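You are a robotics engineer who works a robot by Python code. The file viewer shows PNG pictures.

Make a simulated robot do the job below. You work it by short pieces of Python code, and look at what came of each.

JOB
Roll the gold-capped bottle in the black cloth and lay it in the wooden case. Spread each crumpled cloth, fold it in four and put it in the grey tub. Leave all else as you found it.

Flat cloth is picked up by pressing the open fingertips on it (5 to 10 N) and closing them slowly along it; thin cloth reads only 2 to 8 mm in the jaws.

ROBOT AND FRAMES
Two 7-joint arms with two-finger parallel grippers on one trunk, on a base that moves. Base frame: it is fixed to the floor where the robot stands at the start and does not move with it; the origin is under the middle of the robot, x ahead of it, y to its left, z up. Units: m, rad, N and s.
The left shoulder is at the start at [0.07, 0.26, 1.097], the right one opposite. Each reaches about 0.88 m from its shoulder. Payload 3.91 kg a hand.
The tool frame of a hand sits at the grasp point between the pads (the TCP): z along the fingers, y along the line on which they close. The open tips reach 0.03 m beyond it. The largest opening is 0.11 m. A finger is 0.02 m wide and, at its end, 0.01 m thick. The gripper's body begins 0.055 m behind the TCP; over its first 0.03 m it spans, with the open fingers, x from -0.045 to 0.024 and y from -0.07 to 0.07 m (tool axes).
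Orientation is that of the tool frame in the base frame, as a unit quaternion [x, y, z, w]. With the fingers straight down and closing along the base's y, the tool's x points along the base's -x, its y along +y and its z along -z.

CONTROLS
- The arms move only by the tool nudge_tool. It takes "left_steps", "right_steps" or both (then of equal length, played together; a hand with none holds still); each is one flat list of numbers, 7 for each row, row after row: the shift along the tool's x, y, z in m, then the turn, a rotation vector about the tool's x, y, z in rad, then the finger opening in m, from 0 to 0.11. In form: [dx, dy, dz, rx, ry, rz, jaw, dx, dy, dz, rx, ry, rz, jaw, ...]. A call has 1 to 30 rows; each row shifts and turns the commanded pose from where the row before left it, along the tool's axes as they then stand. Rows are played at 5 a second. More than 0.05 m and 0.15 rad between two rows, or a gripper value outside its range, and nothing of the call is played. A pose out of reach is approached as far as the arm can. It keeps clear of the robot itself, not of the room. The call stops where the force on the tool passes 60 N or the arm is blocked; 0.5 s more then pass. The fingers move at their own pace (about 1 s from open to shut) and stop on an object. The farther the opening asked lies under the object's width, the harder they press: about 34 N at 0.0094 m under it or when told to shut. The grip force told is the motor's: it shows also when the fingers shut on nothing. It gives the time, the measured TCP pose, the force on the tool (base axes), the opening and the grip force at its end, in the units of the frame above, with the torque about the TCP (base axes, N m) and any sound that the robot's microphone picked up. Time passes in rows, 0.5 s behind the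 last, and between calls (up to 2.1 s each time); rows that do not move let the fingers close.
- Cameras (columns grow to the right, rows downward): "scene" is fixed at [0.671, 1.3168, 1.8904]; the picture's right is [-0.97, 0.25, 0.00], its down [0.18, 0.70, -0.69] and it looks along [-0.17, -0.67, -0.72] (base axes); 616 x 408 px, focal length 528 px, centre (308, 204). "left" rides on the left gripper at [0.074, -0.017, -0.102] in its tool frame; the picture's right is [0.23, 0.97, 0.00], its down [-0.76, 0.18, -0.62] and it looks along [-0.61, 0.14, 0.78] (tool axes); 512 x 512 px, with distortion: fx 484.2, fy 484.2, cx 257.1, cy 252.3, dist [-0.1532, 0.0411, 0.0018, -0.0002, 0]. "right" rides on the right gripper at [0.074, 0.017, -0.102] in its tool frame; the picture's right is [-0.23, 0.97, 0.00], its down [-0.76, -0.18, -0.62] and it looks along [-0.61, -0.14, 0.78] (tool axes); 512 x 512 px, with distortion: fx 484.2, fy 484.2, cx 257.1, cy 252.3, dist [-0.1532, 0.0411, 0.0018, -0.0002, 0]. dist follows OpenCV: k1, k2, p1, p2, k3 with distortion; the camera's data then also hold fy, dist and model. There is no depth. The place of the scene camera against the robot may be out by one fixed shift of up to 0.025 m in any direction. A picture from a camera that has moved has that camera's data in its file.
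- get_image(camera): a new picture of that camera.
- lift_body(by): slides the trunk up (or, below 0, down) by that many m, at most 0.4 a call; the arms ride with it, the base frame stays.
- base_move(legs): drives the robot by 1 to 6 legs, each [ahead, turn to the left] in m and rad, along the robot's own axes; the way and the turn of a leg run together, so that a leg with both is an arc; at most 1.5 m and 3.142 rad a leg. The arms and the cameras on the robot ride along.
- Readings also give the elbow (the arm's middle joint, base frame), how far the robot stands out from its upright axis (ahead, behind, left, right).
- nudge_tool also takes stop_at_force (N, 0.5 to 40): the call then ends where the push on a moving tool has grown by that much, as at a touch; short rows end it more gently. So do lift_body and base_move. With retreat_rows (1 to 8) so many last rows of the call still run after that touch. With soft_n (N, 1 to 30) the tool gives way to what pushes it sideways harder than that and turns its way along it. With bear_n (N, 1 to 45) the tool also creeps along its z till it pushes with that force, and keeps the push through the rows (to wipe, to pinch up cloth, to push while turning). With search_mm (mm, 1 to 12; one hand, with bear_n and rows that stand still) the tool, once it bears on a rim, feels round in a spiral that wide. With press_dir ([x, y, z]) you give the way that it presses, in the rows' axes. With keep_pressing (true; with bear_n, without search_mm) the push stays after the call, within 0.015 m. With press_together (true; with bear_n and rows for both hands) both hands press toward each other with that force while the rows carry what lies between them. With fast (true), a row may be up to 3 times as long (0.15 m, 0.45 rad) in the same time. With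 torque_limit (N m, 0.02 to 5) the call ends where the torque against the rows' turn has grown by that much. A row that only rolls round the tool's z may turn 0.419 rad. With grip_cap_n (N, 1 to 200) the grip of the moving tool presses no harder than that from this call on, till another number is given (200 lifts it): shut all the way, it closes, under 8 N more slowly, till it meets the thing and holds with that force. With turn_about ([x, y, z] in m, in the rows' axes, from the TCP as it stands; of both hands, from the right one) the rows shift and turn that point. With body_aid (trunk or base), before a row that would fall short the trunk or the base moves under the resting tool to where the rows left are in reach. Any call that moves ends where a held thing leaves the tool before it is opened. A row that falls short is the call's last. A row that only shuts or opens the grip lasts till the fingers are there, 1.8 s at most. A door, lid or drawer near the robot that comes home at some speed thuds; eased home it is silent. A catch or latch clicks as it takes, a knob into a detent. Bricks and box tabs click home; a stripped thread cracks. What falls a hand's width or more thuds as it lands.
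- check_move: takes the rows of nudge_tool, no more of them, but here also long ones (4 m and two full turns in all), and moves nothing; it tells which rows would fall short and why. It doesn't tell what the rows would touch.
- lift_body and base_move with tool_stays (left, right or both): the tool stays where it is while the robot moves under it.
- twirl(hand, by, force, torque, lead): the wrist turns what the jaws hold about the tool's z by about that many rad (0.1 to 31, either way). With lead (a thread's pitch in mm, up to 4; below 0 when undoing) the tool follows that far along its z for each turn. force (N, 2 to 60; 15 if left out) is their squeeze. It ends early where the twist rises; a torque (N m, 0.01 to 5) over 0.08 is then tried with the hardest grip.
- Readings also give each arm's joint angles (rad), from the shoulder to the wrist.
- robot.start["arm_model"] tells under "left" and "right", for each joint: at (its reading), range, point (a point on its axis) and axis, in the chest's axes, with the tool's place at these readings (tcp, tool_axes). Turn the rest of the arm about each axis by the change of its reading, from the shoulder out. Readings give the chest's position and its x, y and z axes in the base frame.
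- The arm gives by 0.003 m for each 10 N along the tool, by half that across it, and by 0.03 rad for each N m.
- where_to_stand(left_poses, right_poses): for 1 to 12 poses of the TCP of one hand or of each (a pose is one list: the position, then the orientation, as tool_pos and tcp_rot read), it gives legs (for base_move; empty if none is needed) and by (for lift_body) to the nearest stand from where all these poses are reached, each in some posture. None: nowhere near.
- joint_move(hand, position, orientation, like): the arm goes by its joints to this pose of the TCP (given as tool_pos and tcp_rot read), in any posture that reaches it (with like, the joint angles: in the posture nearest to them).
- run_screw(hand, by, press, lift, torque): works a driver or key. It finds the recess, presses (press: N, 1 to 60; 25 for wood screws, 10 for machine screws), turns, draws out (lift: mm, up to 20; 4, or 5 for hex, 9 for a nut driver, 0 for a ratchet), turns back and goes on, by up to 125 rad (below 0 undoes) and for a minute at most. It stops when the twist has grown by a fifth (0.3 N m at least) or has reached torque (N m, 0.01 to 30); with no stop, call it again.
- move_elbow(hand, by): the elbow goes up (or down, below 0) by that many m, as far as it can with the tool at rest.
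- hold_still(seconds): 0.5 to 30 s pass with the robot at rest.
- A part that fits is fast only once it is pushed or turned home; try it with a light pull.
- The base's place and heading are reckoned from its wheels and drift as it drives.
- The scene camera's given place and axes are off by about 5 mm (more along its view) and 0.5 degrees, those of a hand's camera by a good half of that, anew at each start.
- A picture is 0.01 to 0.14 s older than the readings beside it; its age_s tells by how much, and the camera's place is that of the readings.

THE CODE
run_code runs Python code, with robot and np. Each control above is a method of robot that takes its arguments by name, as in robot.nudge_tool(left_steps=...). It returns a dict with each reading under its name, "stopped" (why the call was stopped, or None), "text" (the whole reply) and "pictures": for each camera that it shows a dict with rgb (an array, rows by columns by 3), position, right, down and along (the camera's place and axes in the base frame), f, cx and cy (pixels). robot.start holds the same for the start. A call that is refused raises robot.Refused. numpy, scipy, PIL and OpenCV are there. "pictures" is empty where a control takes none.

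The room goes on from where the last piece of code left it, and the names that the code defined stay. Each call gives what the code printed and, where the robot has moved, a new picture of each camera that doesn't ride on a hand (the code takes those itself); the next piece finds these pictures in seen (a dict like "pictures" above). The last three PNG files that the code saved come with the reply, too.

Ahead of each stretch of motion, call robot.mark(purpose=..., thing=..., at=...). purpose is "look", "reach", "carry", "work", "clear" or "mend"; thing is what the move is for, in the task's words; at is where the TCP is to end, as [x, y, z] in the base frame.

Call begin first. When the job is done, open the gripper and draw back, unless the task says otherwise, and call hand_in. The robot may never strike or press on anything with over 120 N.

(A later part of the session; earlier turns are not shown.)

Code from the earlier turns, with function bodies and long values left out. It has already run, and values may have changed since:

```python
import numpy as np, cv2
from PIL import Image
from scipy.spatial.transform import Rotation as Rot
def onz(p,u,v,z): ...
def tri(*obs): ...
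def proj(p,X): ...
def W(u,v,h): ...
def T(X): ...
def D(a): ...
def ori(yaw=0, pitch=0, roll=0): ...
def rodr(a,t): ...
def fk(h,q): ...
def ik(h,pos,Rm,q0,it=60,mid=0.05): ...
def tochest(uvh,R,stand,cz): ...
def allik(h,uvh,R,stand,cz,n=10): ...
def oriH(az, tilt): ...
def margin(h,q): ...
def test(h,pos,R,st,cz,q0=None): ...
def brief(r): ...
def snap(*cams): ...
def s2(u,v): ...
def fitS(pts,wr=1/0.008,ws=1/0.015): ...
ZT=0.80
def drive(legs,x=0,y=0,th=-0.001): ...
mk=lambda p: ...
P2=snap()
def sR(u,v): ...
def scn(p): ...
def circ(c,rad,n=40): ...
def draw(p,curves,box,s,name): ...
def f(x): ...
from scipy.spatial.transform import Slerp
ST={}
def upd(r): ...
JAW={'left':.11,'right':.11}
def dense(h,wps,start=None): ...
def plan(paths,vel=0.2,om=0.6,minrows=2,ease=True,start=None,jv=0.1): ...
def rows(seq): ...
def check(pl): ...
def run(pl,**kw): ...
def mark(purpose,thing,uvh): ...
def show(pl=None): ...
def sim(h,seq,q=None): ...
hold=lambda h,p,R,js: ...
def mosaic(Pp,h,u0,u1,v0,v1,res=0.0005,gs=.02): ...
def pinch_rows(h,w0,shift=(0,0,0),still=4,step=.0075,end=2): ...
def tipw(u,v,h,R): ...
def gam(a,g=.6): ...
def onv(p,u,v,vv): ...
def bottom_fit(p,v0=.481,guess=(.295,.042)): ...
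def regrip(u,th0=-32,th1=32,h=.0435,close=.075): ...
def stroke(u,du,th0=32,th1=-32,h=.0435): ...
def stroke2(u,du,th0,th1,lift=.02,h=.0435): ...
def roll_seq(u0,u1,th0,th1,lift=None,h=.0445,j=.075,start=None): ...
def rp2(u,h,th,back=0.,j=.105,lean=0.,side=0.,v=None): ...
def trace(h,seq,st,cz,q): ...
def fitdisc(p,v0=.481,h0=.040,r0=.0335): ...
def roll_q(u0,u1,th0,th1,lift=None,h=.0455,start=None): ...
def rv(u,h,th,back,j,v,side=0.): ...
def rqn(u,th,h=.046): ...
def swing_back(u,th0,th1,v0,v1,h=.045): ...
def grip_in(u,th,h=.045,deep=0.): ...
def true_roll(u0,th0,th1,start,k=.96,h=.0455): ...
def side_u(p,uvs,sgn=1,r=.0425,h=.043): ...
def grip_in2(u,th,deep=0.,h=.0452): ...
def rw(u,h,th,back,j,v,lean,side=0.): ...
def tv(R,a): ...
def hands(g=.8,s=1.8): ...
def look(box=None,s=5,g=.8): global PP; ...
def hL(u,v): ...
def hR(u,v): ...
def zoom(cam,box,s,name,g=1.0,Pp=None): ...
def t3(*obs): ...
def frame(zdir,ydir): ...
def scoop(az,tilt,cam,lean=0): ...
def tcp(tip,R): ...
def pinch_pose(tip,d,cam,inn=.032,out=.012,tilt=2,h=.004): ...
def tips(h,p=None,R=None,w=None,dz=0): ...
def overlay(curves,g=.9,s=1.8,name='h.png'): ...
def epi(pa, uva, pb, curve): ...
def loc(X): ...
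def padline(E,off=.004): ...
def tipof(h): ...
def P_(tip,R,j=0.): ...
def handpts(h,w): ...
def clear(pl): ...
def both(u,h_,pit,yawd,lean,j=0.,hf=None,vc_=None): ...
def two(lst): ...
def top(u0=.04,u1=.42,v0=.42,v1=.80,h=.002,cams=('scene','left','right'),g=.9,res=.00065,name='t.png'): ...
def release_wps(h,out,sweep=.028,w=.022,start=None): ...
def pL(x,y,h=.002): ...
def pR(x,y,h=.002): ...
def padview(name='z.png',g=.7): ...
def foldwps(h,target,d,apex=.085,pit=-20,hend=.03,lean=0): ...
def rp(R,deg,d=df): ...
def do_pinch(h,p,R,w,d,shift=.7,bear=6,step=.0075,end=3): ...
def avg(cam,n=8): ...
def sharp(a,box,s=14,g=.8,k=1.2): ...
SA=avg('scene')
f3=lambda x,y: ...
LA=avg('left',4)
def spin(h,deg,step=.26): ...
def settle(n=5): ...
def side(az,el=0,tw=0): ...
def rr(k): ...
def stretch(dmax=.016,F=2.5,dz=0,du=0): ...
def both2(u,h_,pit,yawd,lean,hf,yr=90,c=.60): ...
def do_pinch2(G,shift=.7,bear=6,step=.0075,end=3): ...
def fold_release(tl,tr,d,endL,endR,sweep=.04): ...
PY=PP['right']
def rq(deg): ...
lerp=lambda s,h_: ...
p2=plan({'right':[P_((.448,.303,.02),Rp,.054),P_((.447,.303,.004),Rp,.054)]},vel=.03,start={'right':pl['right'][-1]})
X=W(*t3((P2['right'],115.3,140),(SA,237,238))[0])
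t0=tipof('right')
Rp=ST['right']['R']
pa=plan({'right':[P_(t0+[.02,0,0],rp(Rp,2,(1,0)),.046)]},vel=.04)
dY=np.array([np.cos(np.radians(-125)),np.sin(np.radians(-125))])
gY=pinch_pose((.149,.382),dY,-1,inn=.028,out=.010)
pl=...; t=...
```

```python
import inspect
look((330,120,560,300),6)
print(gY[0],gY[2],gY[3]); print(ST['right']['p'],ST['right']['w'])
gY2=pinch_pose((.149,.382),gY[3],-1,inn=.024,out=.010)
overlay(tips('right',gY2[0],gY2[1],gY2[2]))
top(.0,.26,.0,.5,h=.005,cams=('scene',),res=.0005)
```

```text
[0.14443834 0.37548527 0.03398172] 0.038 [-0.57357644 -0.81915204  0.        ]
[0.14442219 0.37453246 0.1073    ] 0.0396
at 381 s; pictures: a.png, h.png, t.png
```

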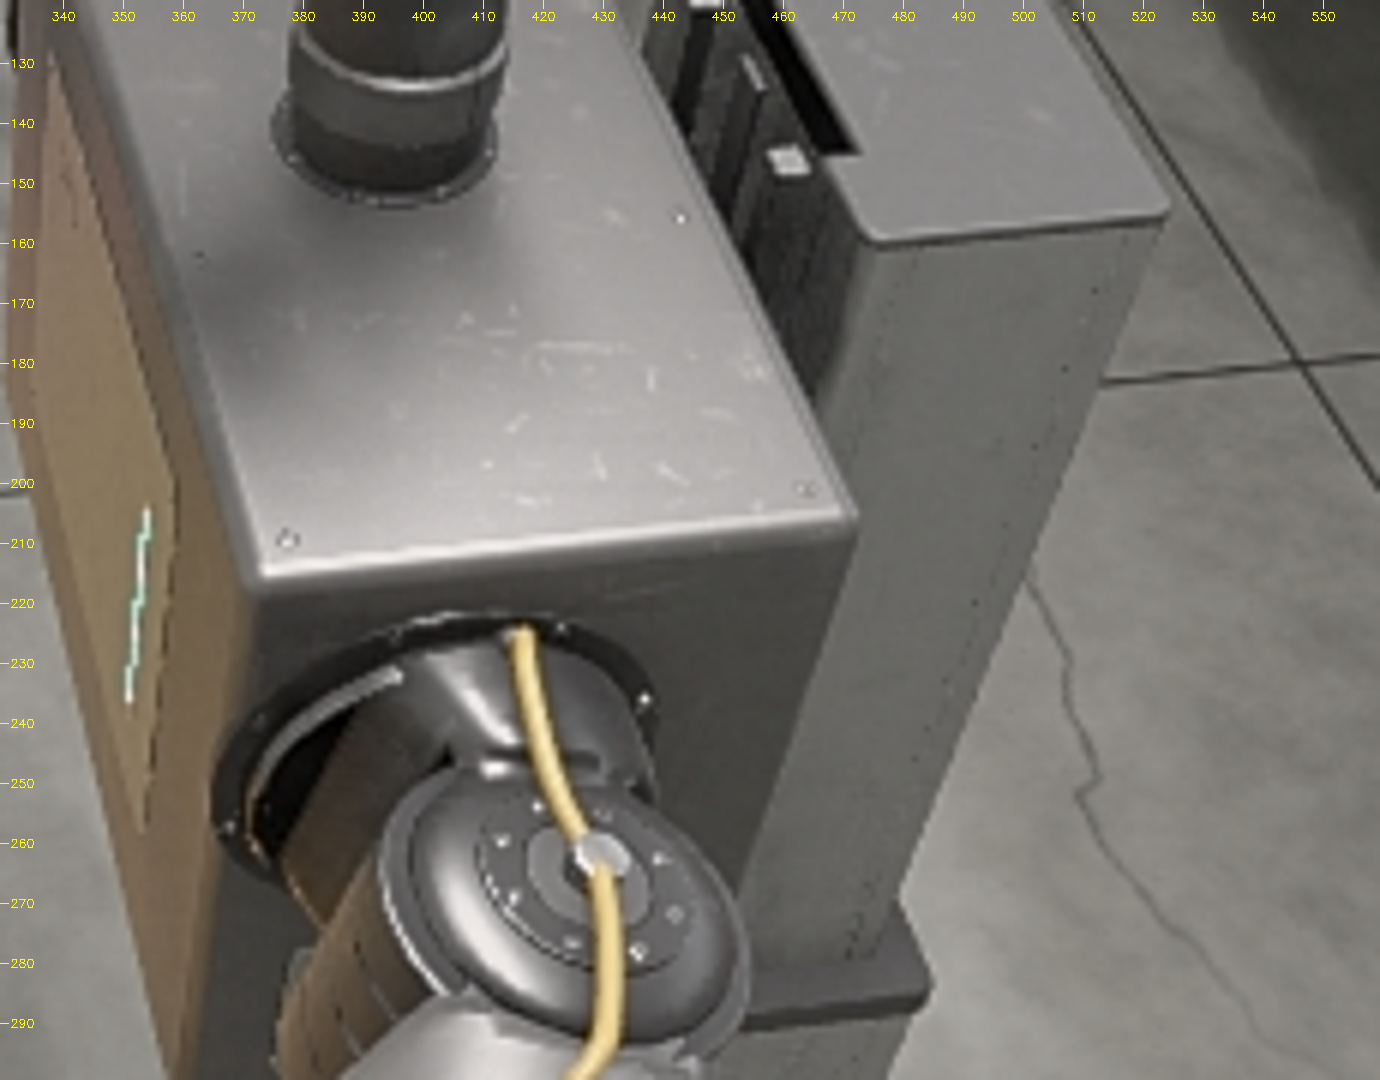

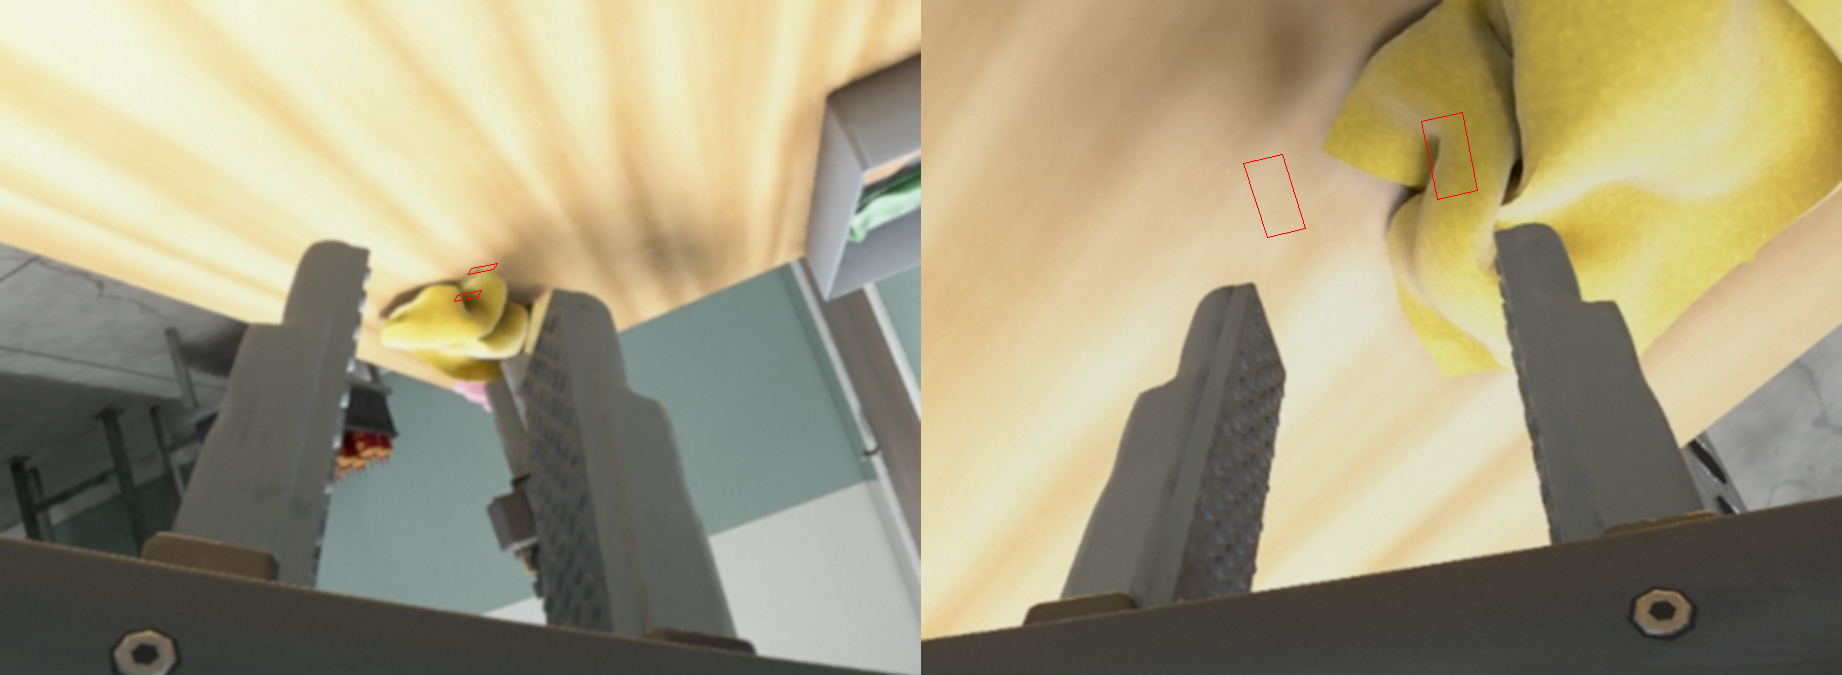

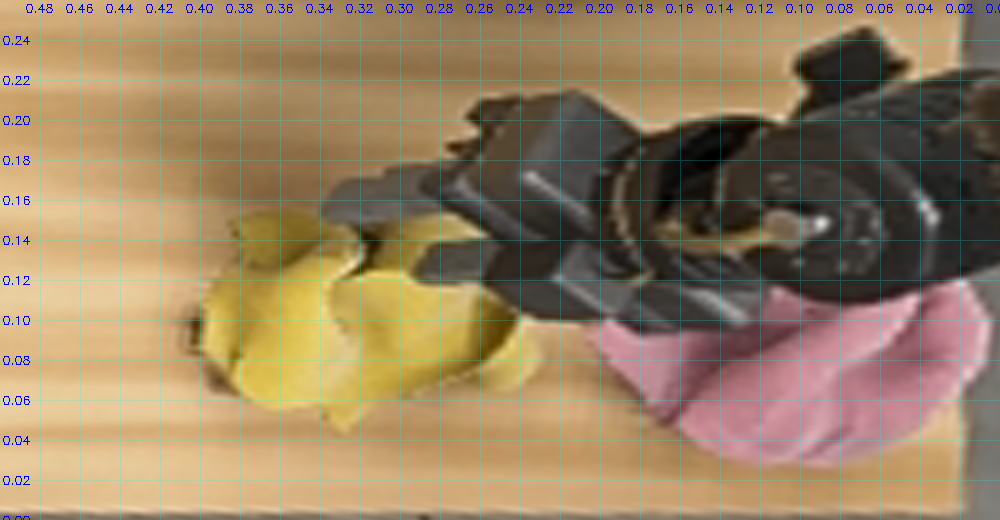

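```python
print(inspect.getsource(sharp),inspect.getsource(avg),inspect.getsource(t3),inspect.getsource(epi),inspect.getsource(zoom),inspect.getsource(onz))
a=avg('left',6);b=avg('right',4)
print(type(a))
```

```text
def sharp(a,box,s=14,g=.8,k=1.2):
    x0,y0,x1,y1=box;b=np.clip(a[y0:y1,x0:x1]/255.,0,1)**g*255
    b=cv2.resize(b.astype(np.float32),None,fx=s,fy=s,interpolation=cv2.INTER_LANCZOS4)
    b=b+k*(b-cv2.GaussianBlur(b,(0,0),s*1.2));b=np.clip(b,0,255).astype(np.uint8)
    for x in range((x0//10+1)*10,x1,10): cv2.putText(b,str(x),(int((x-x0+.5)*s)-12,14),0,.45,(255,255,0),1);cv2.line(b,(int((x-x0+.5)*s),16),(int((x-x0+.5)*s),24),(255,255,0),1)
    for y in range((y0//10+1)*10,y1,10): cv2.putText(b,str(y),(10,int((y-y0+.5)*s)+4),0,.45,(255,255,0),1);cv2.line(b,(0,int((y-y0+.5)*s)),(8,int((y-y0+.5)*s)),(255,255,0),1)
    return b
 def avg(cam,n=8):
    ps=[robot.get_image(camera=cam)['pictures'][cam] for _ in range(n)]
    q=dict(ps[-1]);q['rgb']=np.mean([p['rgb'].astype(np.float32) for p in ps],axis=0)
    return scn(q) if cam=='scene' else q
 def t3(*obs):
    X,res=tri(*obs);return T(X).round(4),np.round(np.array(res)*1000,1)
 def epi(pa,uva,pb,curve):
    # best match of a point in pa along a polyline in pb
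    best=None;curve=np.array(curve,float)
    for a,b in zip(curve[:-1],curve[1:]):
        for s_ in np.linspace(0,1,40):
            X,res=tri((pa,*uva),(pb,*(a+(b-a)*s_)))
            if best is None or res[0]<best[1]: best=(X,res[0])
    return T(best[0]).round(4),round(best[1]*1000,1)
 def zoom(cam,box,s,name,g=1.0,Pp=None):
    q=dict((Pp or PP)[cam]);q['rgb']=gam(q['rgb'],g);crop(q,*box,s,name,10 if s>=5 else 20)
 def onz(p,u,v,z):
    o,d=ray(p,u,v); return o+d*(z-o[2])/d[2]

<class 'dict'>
at 381 s; pictures: none, as the robot has not moved
```

```python
Image.fromarray(sharp(a['rgb'],(200,135,310,220),12,1.3,1.)).save('a.png')
Image.fromarray(sharp(b['rgb'],(200,0,400,220),5,1.0,1.)).save('b.png')
print(T(a['position']),T(b['position']))
```

```text
[0.27655728 0.97979341 0.2226    ] [0.19701305 0.32236876 0.2106    ]
at 381 s; pictures: a.png, b.png
```

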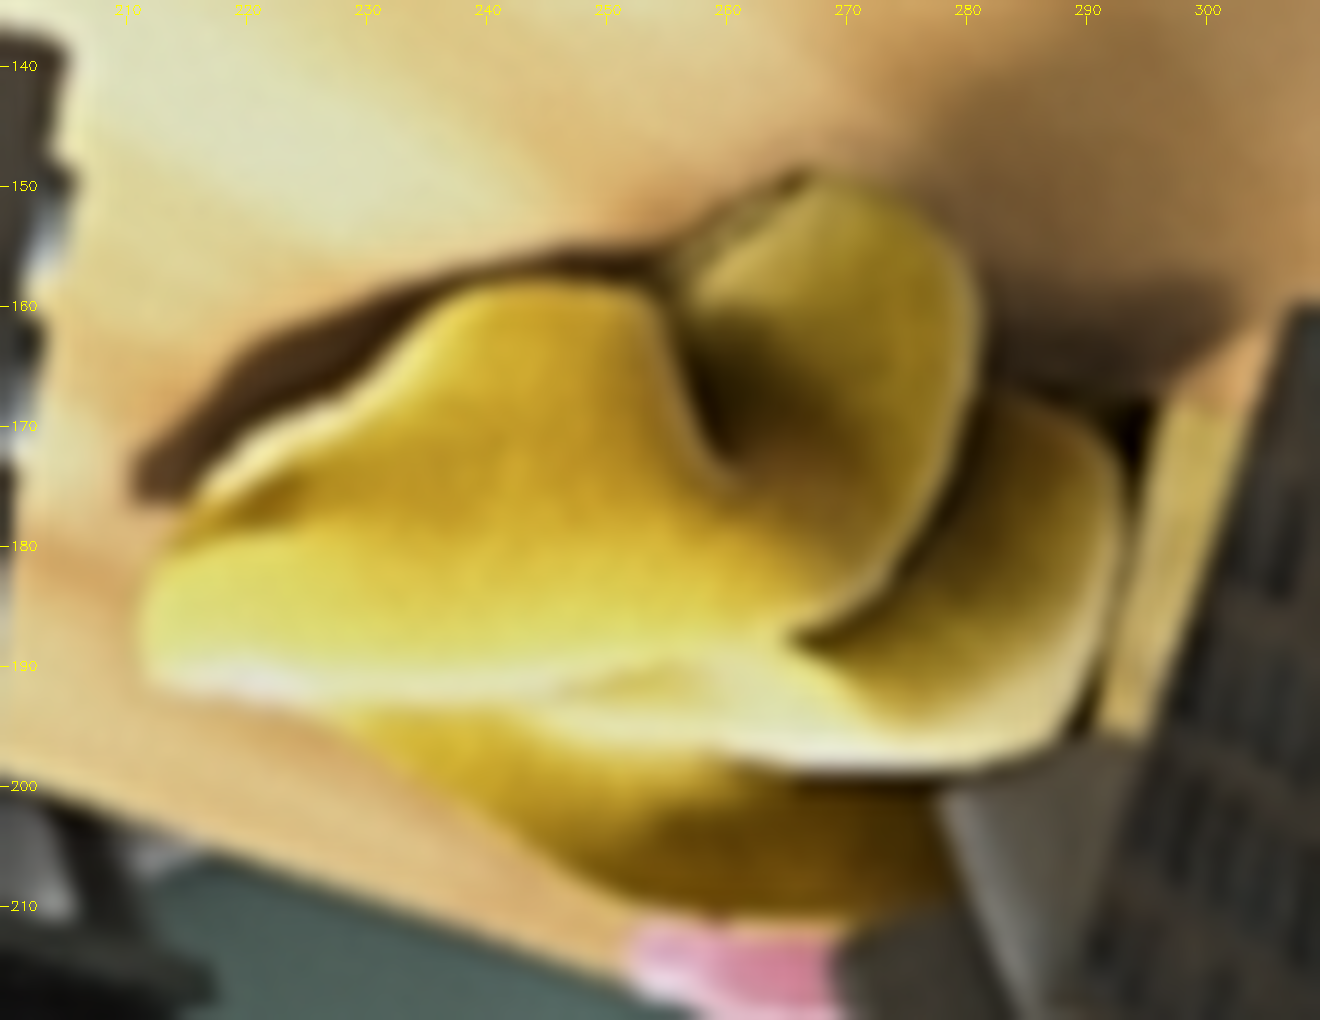

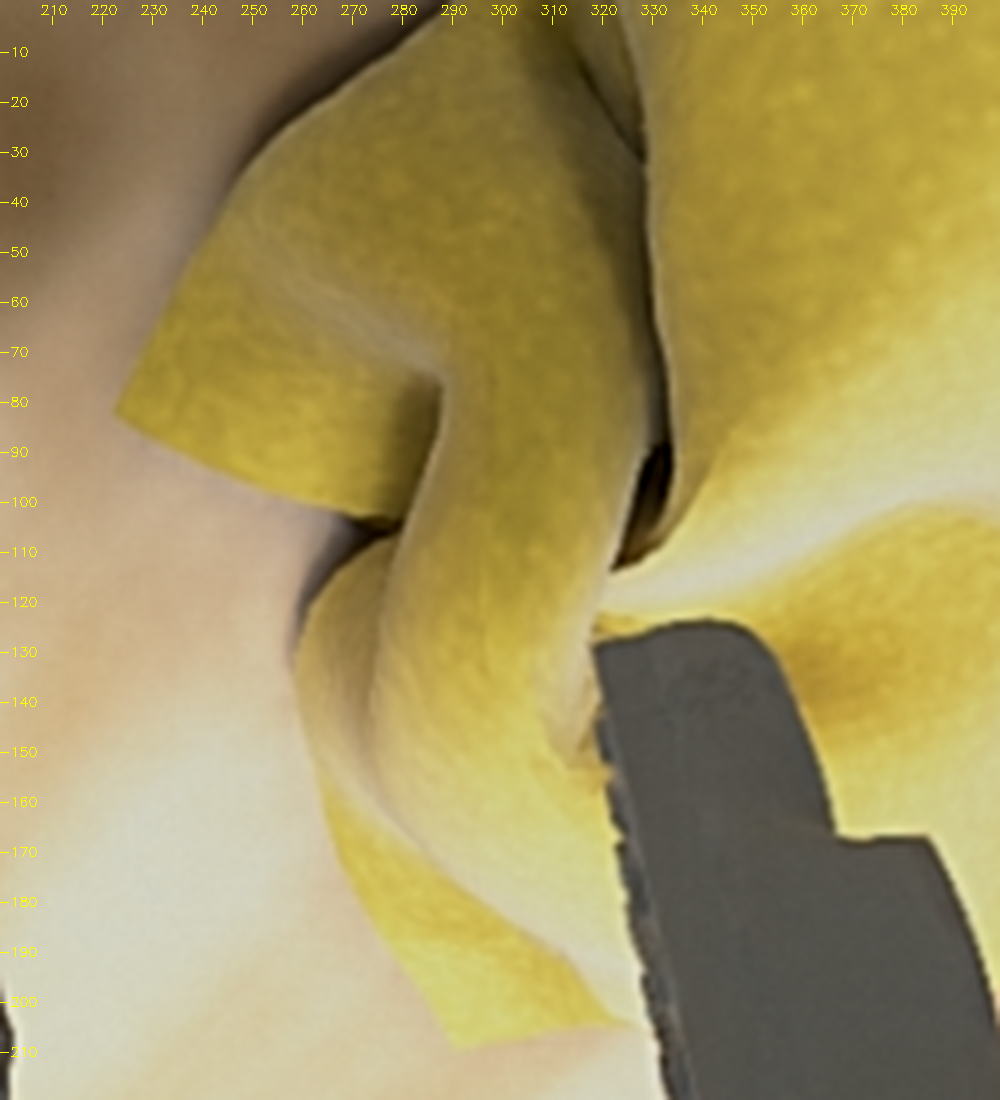

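```python
print('tip',t3((a,266.5,149),(b,222.5,82)))
edge=[(266.5,149),(274,152),(279,157),(281,163),(279,174),(276,180),(272,184),(266,187)]
for p in [(233,60),(245,38),(256,25),(275,9),(286,1)]: print(p,epi(b,p,a,edge))
print('crease',t3((a,261,175),(b,289,75)))
print('lower edge',epi(b,(278,105),a,[(266,149),(256,159),(255,165)]))
print('cornerB',epi(b,(292,208),a,[(238,159),(228,168),(217,175),(212,183),(212,192)]), epi(b,(292,208),a,[(250,157),(238,159),(228,168)]))
print('cornerB table',T(onz(b,292,208,ZT+.002)),T(onz(b,292,208,ZT+.012)))
print(t3((a,254,160),(b,260,125)))
```

```text
tip (array([ 0.1541,  0.3791, -0.0033]), array([1.2, 1.2]))
(233, 60) (array([0.1619, 0.3639, 0.0174]), 0.0)
(245, 38) (array([0.1614, 0.3562, 0.0062]), 0.7)
(256, 25) (array([0.1607, 0.3498, 0.0039]), 1.1)
(275, 9) (array([0.1588, 0.3402, 0.0006]), 1.0)
(286, 1) (array([ 0.1575,  0.335 , -0.0012]), 0.7)
crease (array([0.1344, 0.3548, 0.0174]), array([6.4, 6.4]))
lower edge (array([0.131 , 0.3693, 0.0026]), 0.0)
cornerB (array([0.091 , 0.4022, 0.0086]), 0.0) (array([0.0963, 0.4009, 0.0088]), 4.6)
cornerB table [0.08758142 0.4048196  0.002     ] [0.09282742 0.40086702 0.012     ]
(array([0.1318, 0.381 , 0.0045]), array([0.5, 0.5]))
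at 381 s; pictures: none, as the robot has not moved
```

```python
dY=np.array([np.cos(np.radians(-118)),np.sin(np.radians(-118)),0])
gY=pinch_pose((.152,.381),dY,-1,inn=.026,out=.010)
p,R,w,d=gY
mark('reach','yellow cloth corner',p)
pl=plan({'right':[(p-d*.02+[0,0,.032],R,w),(p-d*.008+[0,0,.011],R,w),(p+[0,0,.001],R,w)]},vel=.09)
t=check(pl);print(t[:200])
if 'short' not in t:
    run(pl)
    seq=pinch_rows('right',w,d*w/2*.7,still=3,step=.0075,end=3)
    run({'right':seq},bear_n=6);show({'right':seq});print(ST['r'].get('right_mean force'))
    look()
```

```text
every row is in reach
stop: None t 385.3 chest z 1.1664 []
  left [0.2403 0.8606 0.1989] F [ 0.1 -0.1 -0.1] w 0.0293 0.1 q [ 1.8   1.18 -1.78  1.97 -0.89  0.6   0.31] 
  right [0.1433 0.3658 0.0326] F [1.4 1.5 6. ] w 0.002 21.1 q [ 1.7   0.45 -2.08  2.33 -1.18 -0.2   0.73] err [ 0.7  0.9 -2.8] mm 0.3 deg
[1.43, 1.49, 6.04]
at 385 s; pictures: scene, h.png
```

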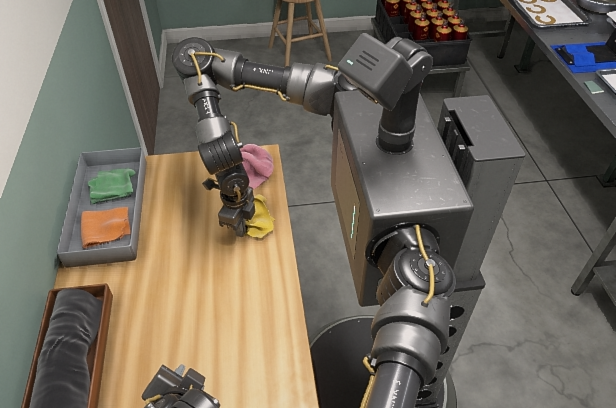

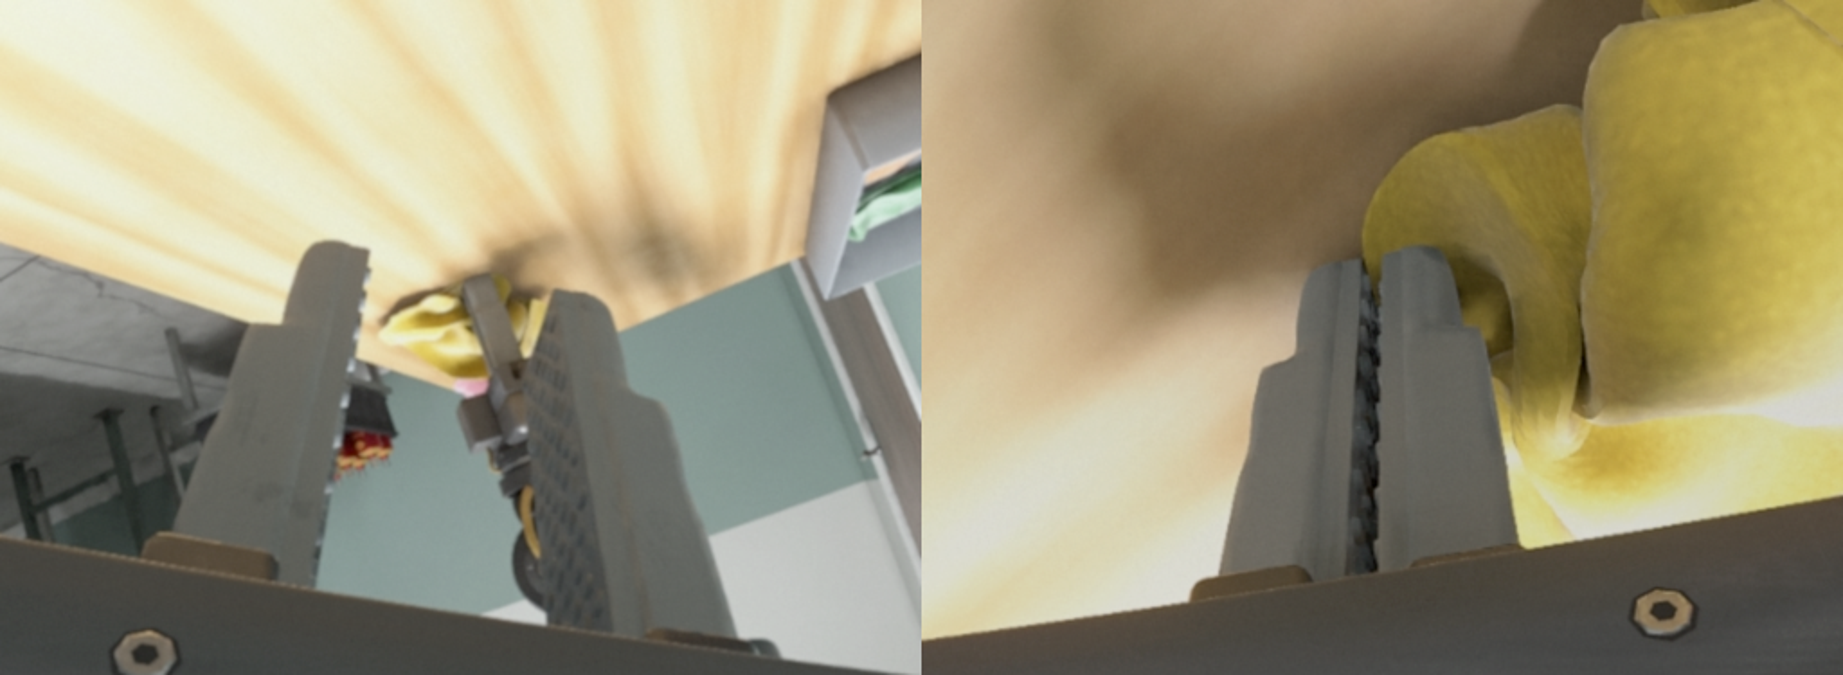

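```python
t0=tipof('right');R0r=ST['right']['R']
wr=[P_(t0+[0,0,.05],R0r),P_((.165,.385,.17),ori(130,0,5)),P_((.22,.43,.30),ori(85,0,15)),P_((.275,.47,.36),ori(50,0,20))]
pl0=ST['left']['p'];Rl0=ST['left']['R']
wl=[(pl0,Rl0,.03),(np.array([.245,.84,.195]),ori(-120,0,-48),.04),(np.array([.255,.78,.185]),ori(-100,0,-55),.06),(np.array([.26,.735,.18]),ori(-90,0,-58),.07)]
pl=plan({'right':wr,'left':wl},vel=.16,om=.6);print(len(pl['right']));t=check(pl);print(t[:600]);print(clear(pl))
```

```text
20
every row is in reach
{'right': {}, 'left': {}}
at 385 s; pictures: scene
```

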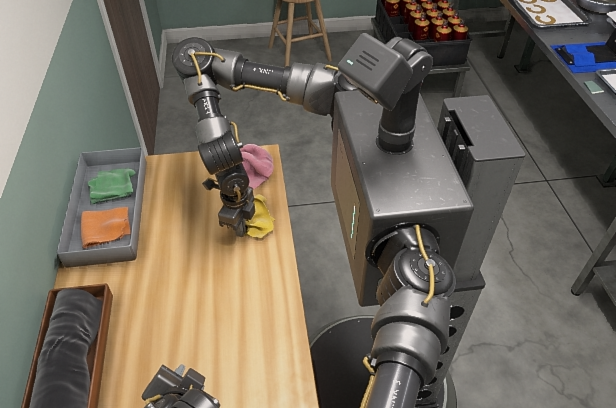

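```python
mark('work','yellow cloth (lift by a corner to spread it)',pl['right'][-1][0])
run(pl);show(pl);settle();look((150,120,350,330),5)
```

```text
stop: None t 389.6 chest z 1.1691 []
  left [0.2597 0.7345 0.1802] F [ 0.2 -0.1 -0.1] w 0.0683 0.2 q [ 1.53  0.99 -1.67  2.   -0.55  0.43  1.18] err [-0.3 -0.5  0.2] mm 0.2 deg
  right [0.2741 0.4582 0.3859] F [ 0.1  0.  -0.5] w 0.0019 20.8 q [ 2.25  0.46 -1.72  1.73 -1.22  0.7   2.16] err [-0.9 -1.5 -2.3] mm 0.2 deg
changed px 86838
changed px 902
changed px 965
changed px 57104
at 391 s; pictures: scene, h.png, a.png
```

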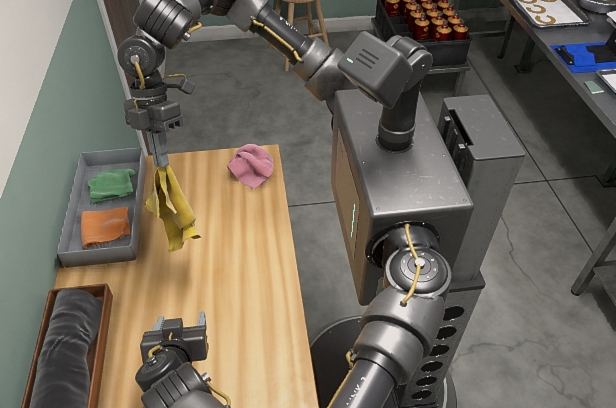

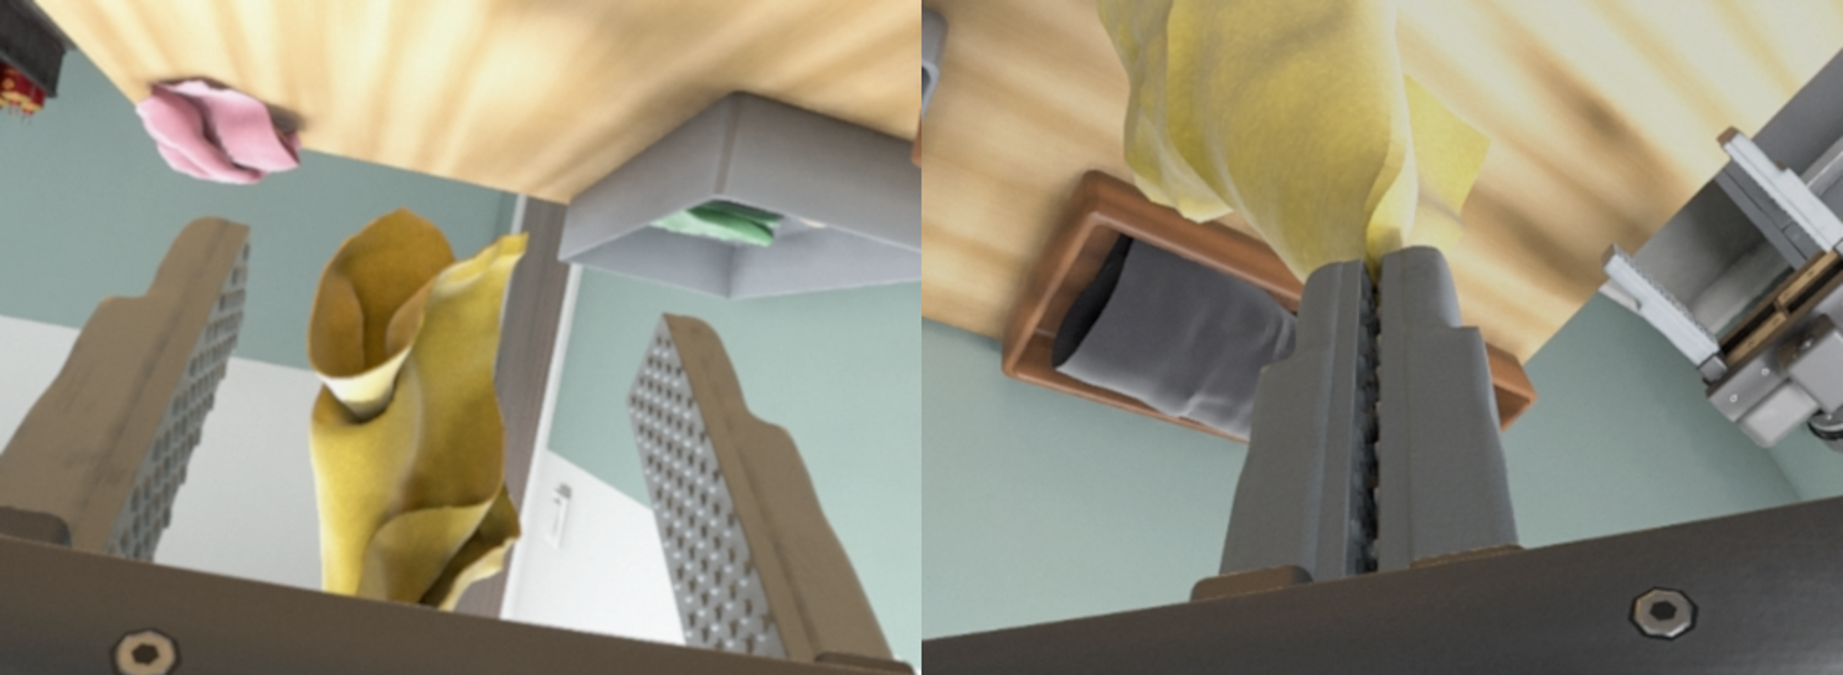

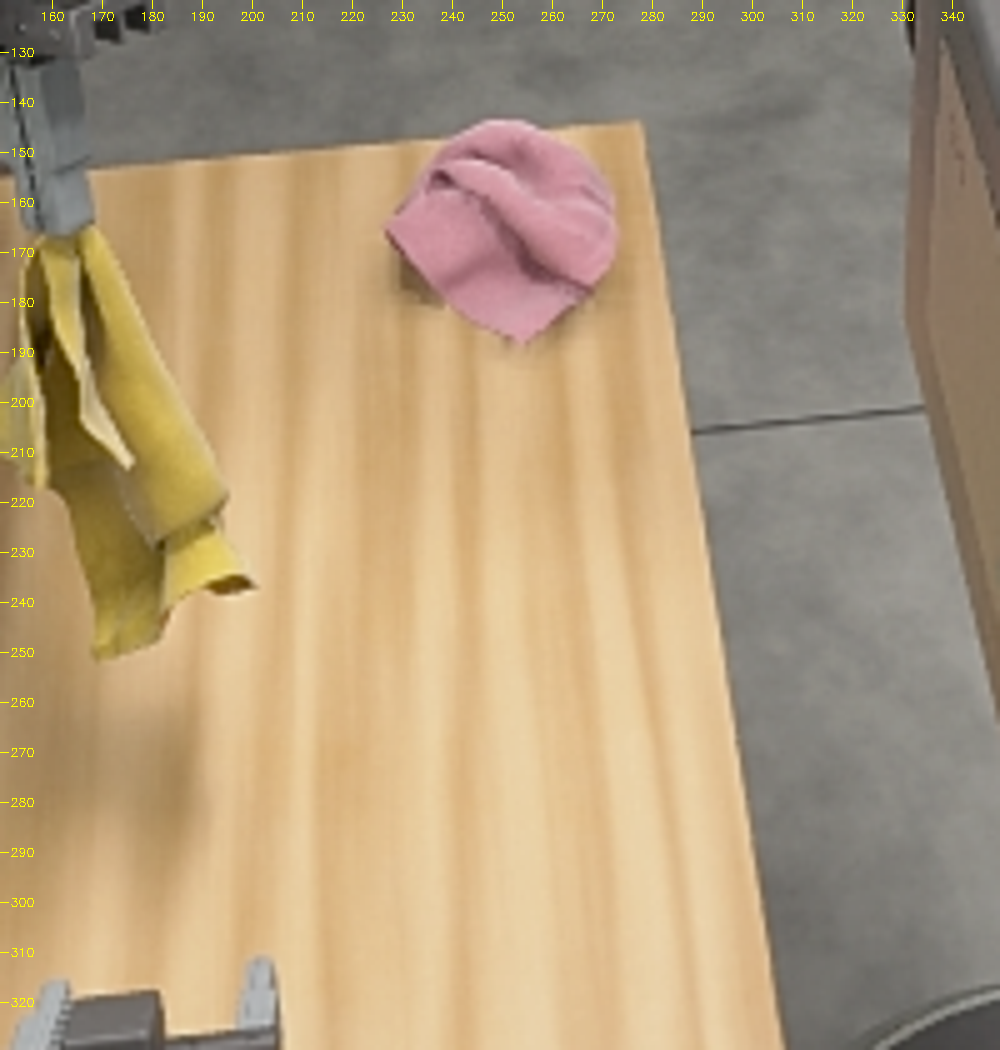

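```python
settle(6)
a=avg('left',4);s_=avg('scene',6);b=avg('right',3)
Image.fromarray(sharp(a['rgb'],(150,100,320,350),5,.9,.8)).save('a.png')
Image.fromarray(sharp(s_['rgb'],(135,155,215,260),11,.9,1.)).save('b.png')
Image.fromarray(sharp(b['rgb'],(80,0,340,170),5,1.,.8)).save('h.png')
```

```text
changed px 0
at 391 s; pictures: a.png, b.png, h.png
```

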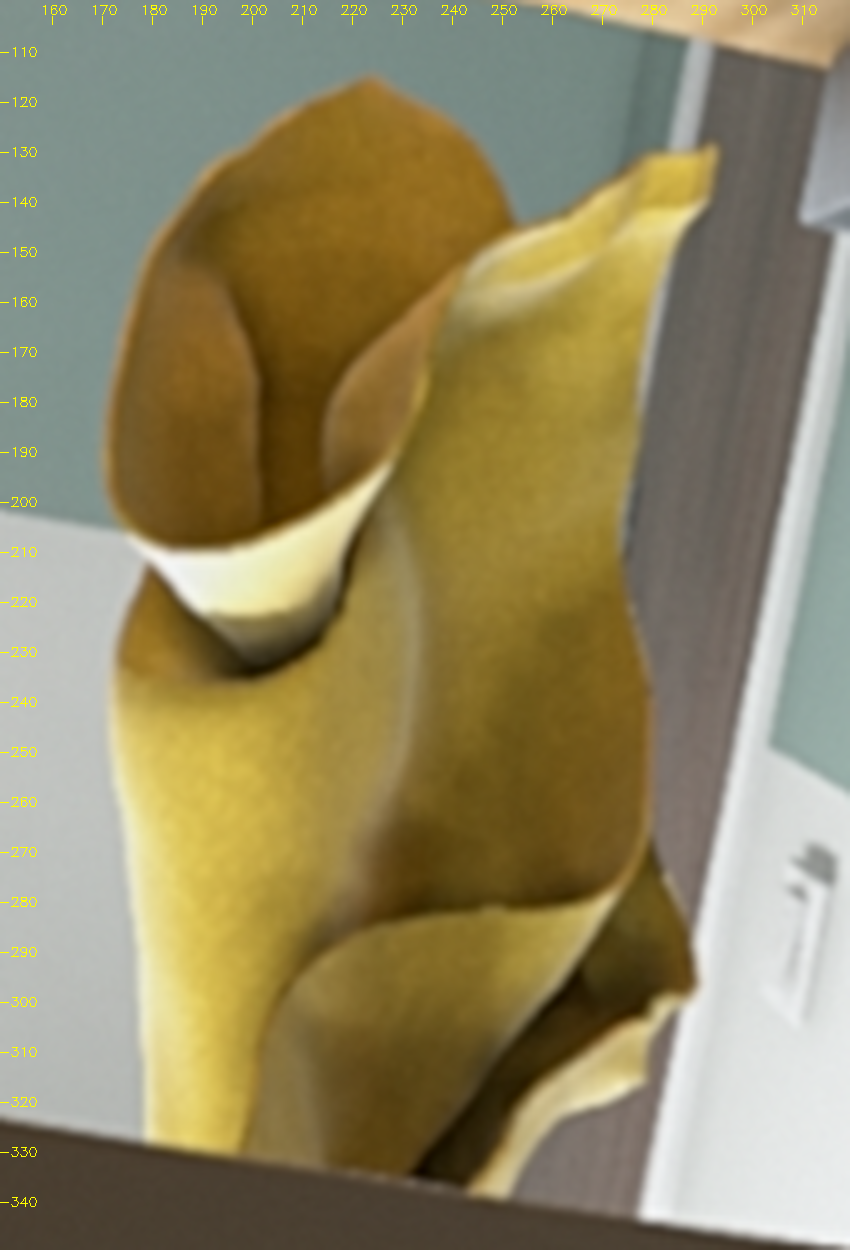

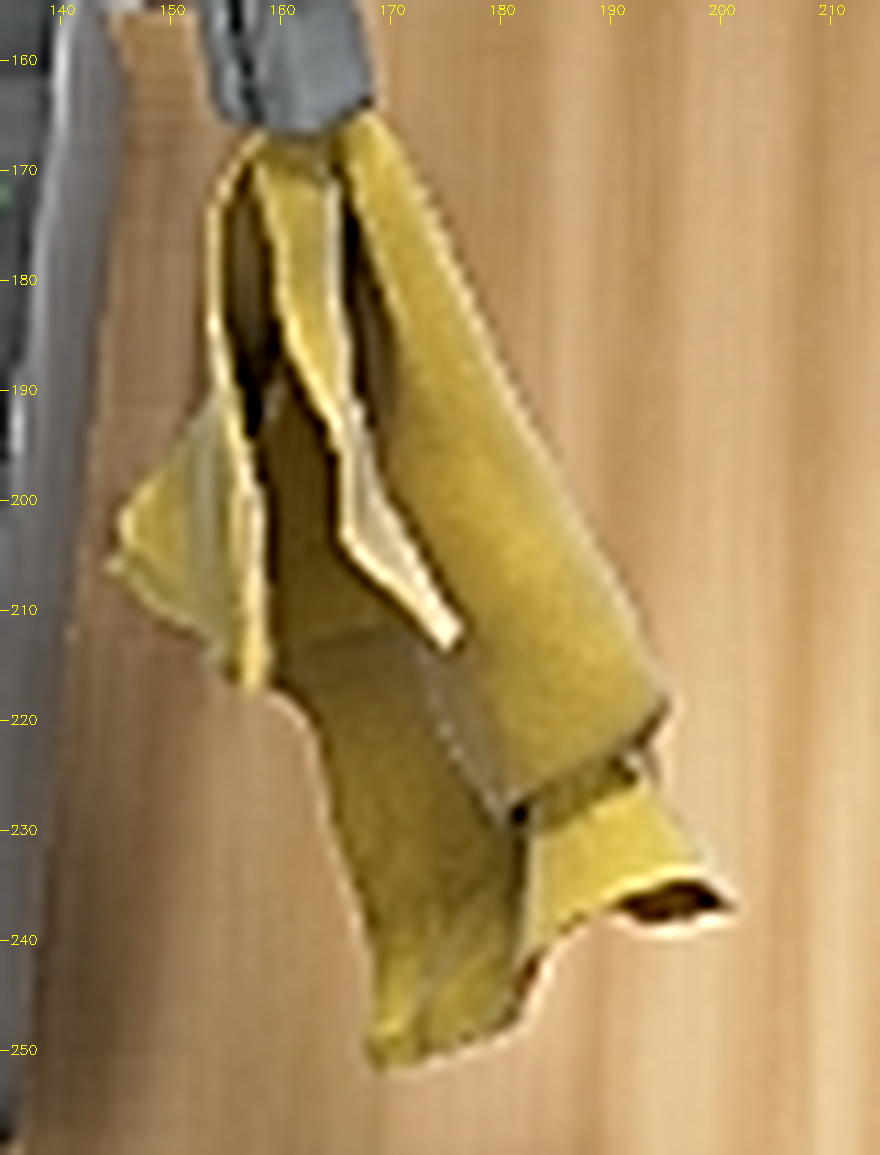

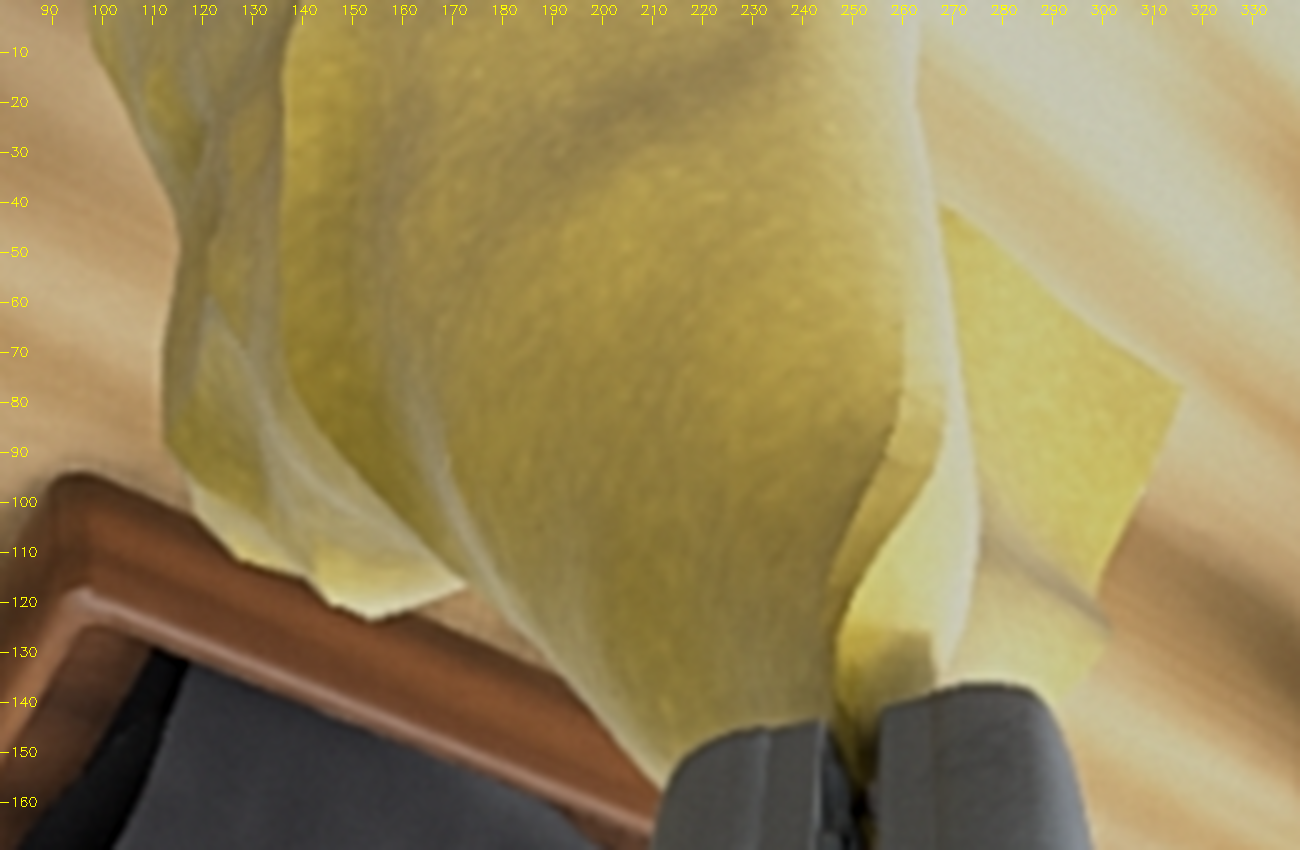

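```python
X,res=tri((s_,175.7,213.3),(b,316,77));print('C1',T(X),res,proj(a,X[None]))
X,res=tri((s_,166,204),(b,301,125));print('kink',T(X),res,proj(a,X[None]))
print('bottom',t3((s_,168.5,251),(a,292.5,128.5)))
print('bottom2',t3((s_,201,237),(a,172,200)),t3((s_,201,237),(a,224,115)))
print('C2?',t3((s_,145,206),(a,288,298)),t3((s_,157.5,217.5),(a,272,278)),t3((s_,157.5,217.5),(a,288,298)),t3((s_,157.5,217.5),(a,279,315)))
print('grip',tipof('right'))
print('r',t3((s_,145,206),(b,172,116)),t3((s_,157.5,217.5),(b,172,116)),t3((s_,145,206),(b,153,123)))
```

```text
C1 [0.25779753 0.52505467 0.27240777] [0.00042852318209267334, 0.00042852318209262764] [[193.03383211 335.67196222]]
kink [0.27402768 0.5184521  0.29602987] [7.700451441568797e-05, 7.700451441558066e-05] [[209.5558459 366.8193469]]
bottom (array([0.3044, 0.4914, 0.1106]), array([0.7, 0.7]))
bottom2 (array([0.2229, 0.5169, 0.1801]), array([3.8, 3.8])) (array([0.2413, 0.4513, 0.1035]), array([11.7, 11.7]))
C2? (array([0.3315, 0.4689, 0.2447]), array([1.1, 1.1])) (array([0.3091, 0.49  , 0.2269]), array([2.9, 2.9])) (array([0.3141, 0.5019, 0.2378]), array([10.8, 10.8])) (array([0.3094, 0.5124, 0.2497]), array([9., 9.]))
grip [0.27410649 0.46853786 0.3577357 ]
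r (array([0.3221, 0.4828, 0.2567]), array([4.9, 4.9])) (array([0.3149, 0.4924, 0.2358]), array([10.9, 10.9])) (array([0.3272, 0.4775, 0.2534]), array([0.8, 0.8]))
at 391 s; pictures: none, as the robot has not moved
```

```python
C1=T(tri((s_,175.7,213.3),(b,316,77))[0]);K1=T(tri((s_,166,204),(b,301,125))[0])
edgeL=[(197,332),(200,312),(205,298),(213,290),(225,284),(248,281),(272,278)]
for p in [(304,69),(292,61),(280,50),(268,41)]: print(p,epi(b,p,a,edgeL))
edgeS=[(175.7,213.3),(176,209),(172,211),(160,213)]
for p in [(205,298),(225,284),(248,281)]: print('S',p,epi(a,p,s_,[(176,212),(170,211.5),(160,214),(158,217)]))
print(T(b['position']),T(a['position']),T(s_['position']))
los=C1-T(s_['position']);n=np.cross(los,C1-K1);print(n/np.linalg.norm(n))
```

```text
(304, 69) (array([0.2599, 0.5245, 0.261 ]), 0.0)
(292, 61) (array([0.2601, 0.5169, 0.2596]), 0.0)
(280, 50) (array([0.2619, 0.516 , 0.2459]), 0.0)
(268, 41) (array([0.2617, 0.5063, 0.2478]), 0.7)
S (205, 298) (array([0.2627, 0.4997, 0.2495]), 0.0)
S (225, 284) (array([0.2768, 0.4866, 0.2387]), 0.1)
S (248, 281) (array([0.2944, 0.485 , 0.2335]), 0.1)
[0.21353424 0.38016937 0.4665    ] [0.24377921 0.86019592 0.1706    ] [0.09428128 1.29035318 1.08966015]
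[ 0.75254909  0.54906497 -0.36358977]
at 391 s; pictures: none, as the robot has not moved
```

```python
n=np.array([.77,.52,-.36])
for tw in (-20,0,20):
    R=side(-55,0,tw);print(tw,tv(R,[0,1,0]).round(2),tv(R,[0,0,1]).round(2),tv(R,[1,0,0]).round(2),abs(tv(R,[0,1,0])@n).round(3))
```

```text
-20 [ 0.77  0.54 -0.34] [ 0.57 -0.82 -0.  ] [-0.28 -0.2  -0.94] 0.996
0 [ 0.82  0.57 -0.  ] [ 0.57 -0.82 -0.  ] [-0.  0. -1.] 0.929
20 [0.77 0.54 0.34] [ 0.57 -0.82 -0.  ] [ 0.28  0.2  -0.94] 0.75
at 391 s; pictures: none, as the robot has not moved
```

```python
Rs=side(-58,0,-16);fz=tv(Rs,[0,0,1])
tipG=C1+fz*.026
pre=P_(tipG-fz*.06,Rs,.03)
mid=(np.array([.235,.66,.235]),Slerp([0,1],Rot.concatenate([ST['left']['R'],Rs]))(.6),.045)
pl=plan({'left':[mid,pre]},vel=.14,om=.6);t=check(pl);print(len(pl['left']),t[:500],clear(pl))
pl2=plan({'left':[mid,pre,P_(tipG,Rs,.03)]},vel=.14,om=.6);print(check(pl2)[:500])
if 'short' not in t:
    mark('reach','yellow cloth corner',tcp(tipG,Rs));run(pl);show(pl);look((130,140,260,290),7)
    overlay(tips('left',tcp(tipG,Rs),Rs,.03))
```

```text
10 every row is in reach {'left': {}}
every row is in reach
stop: None t 393.7 chest z 1.1673 []
  left [0.2242 0.5792 0.2726] F [ 0.2 -0.1 -0.2] w 0.0313 0.1 q [ 1.11  0.7  -1.48  2.44  0.18 -0.67  1.36] err [ 0.3 -0.1  0.2] mm 0.4 deg
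  right [0.274  0.4579 0.3859] F [ 0.   0.1 -0.5] w 0.0019 21.3 q [ 2.25  0.46 -1.72  1.73 -1.23  0.71  2.16]
at 394 s; pictures: scene, a.png, h.png
```

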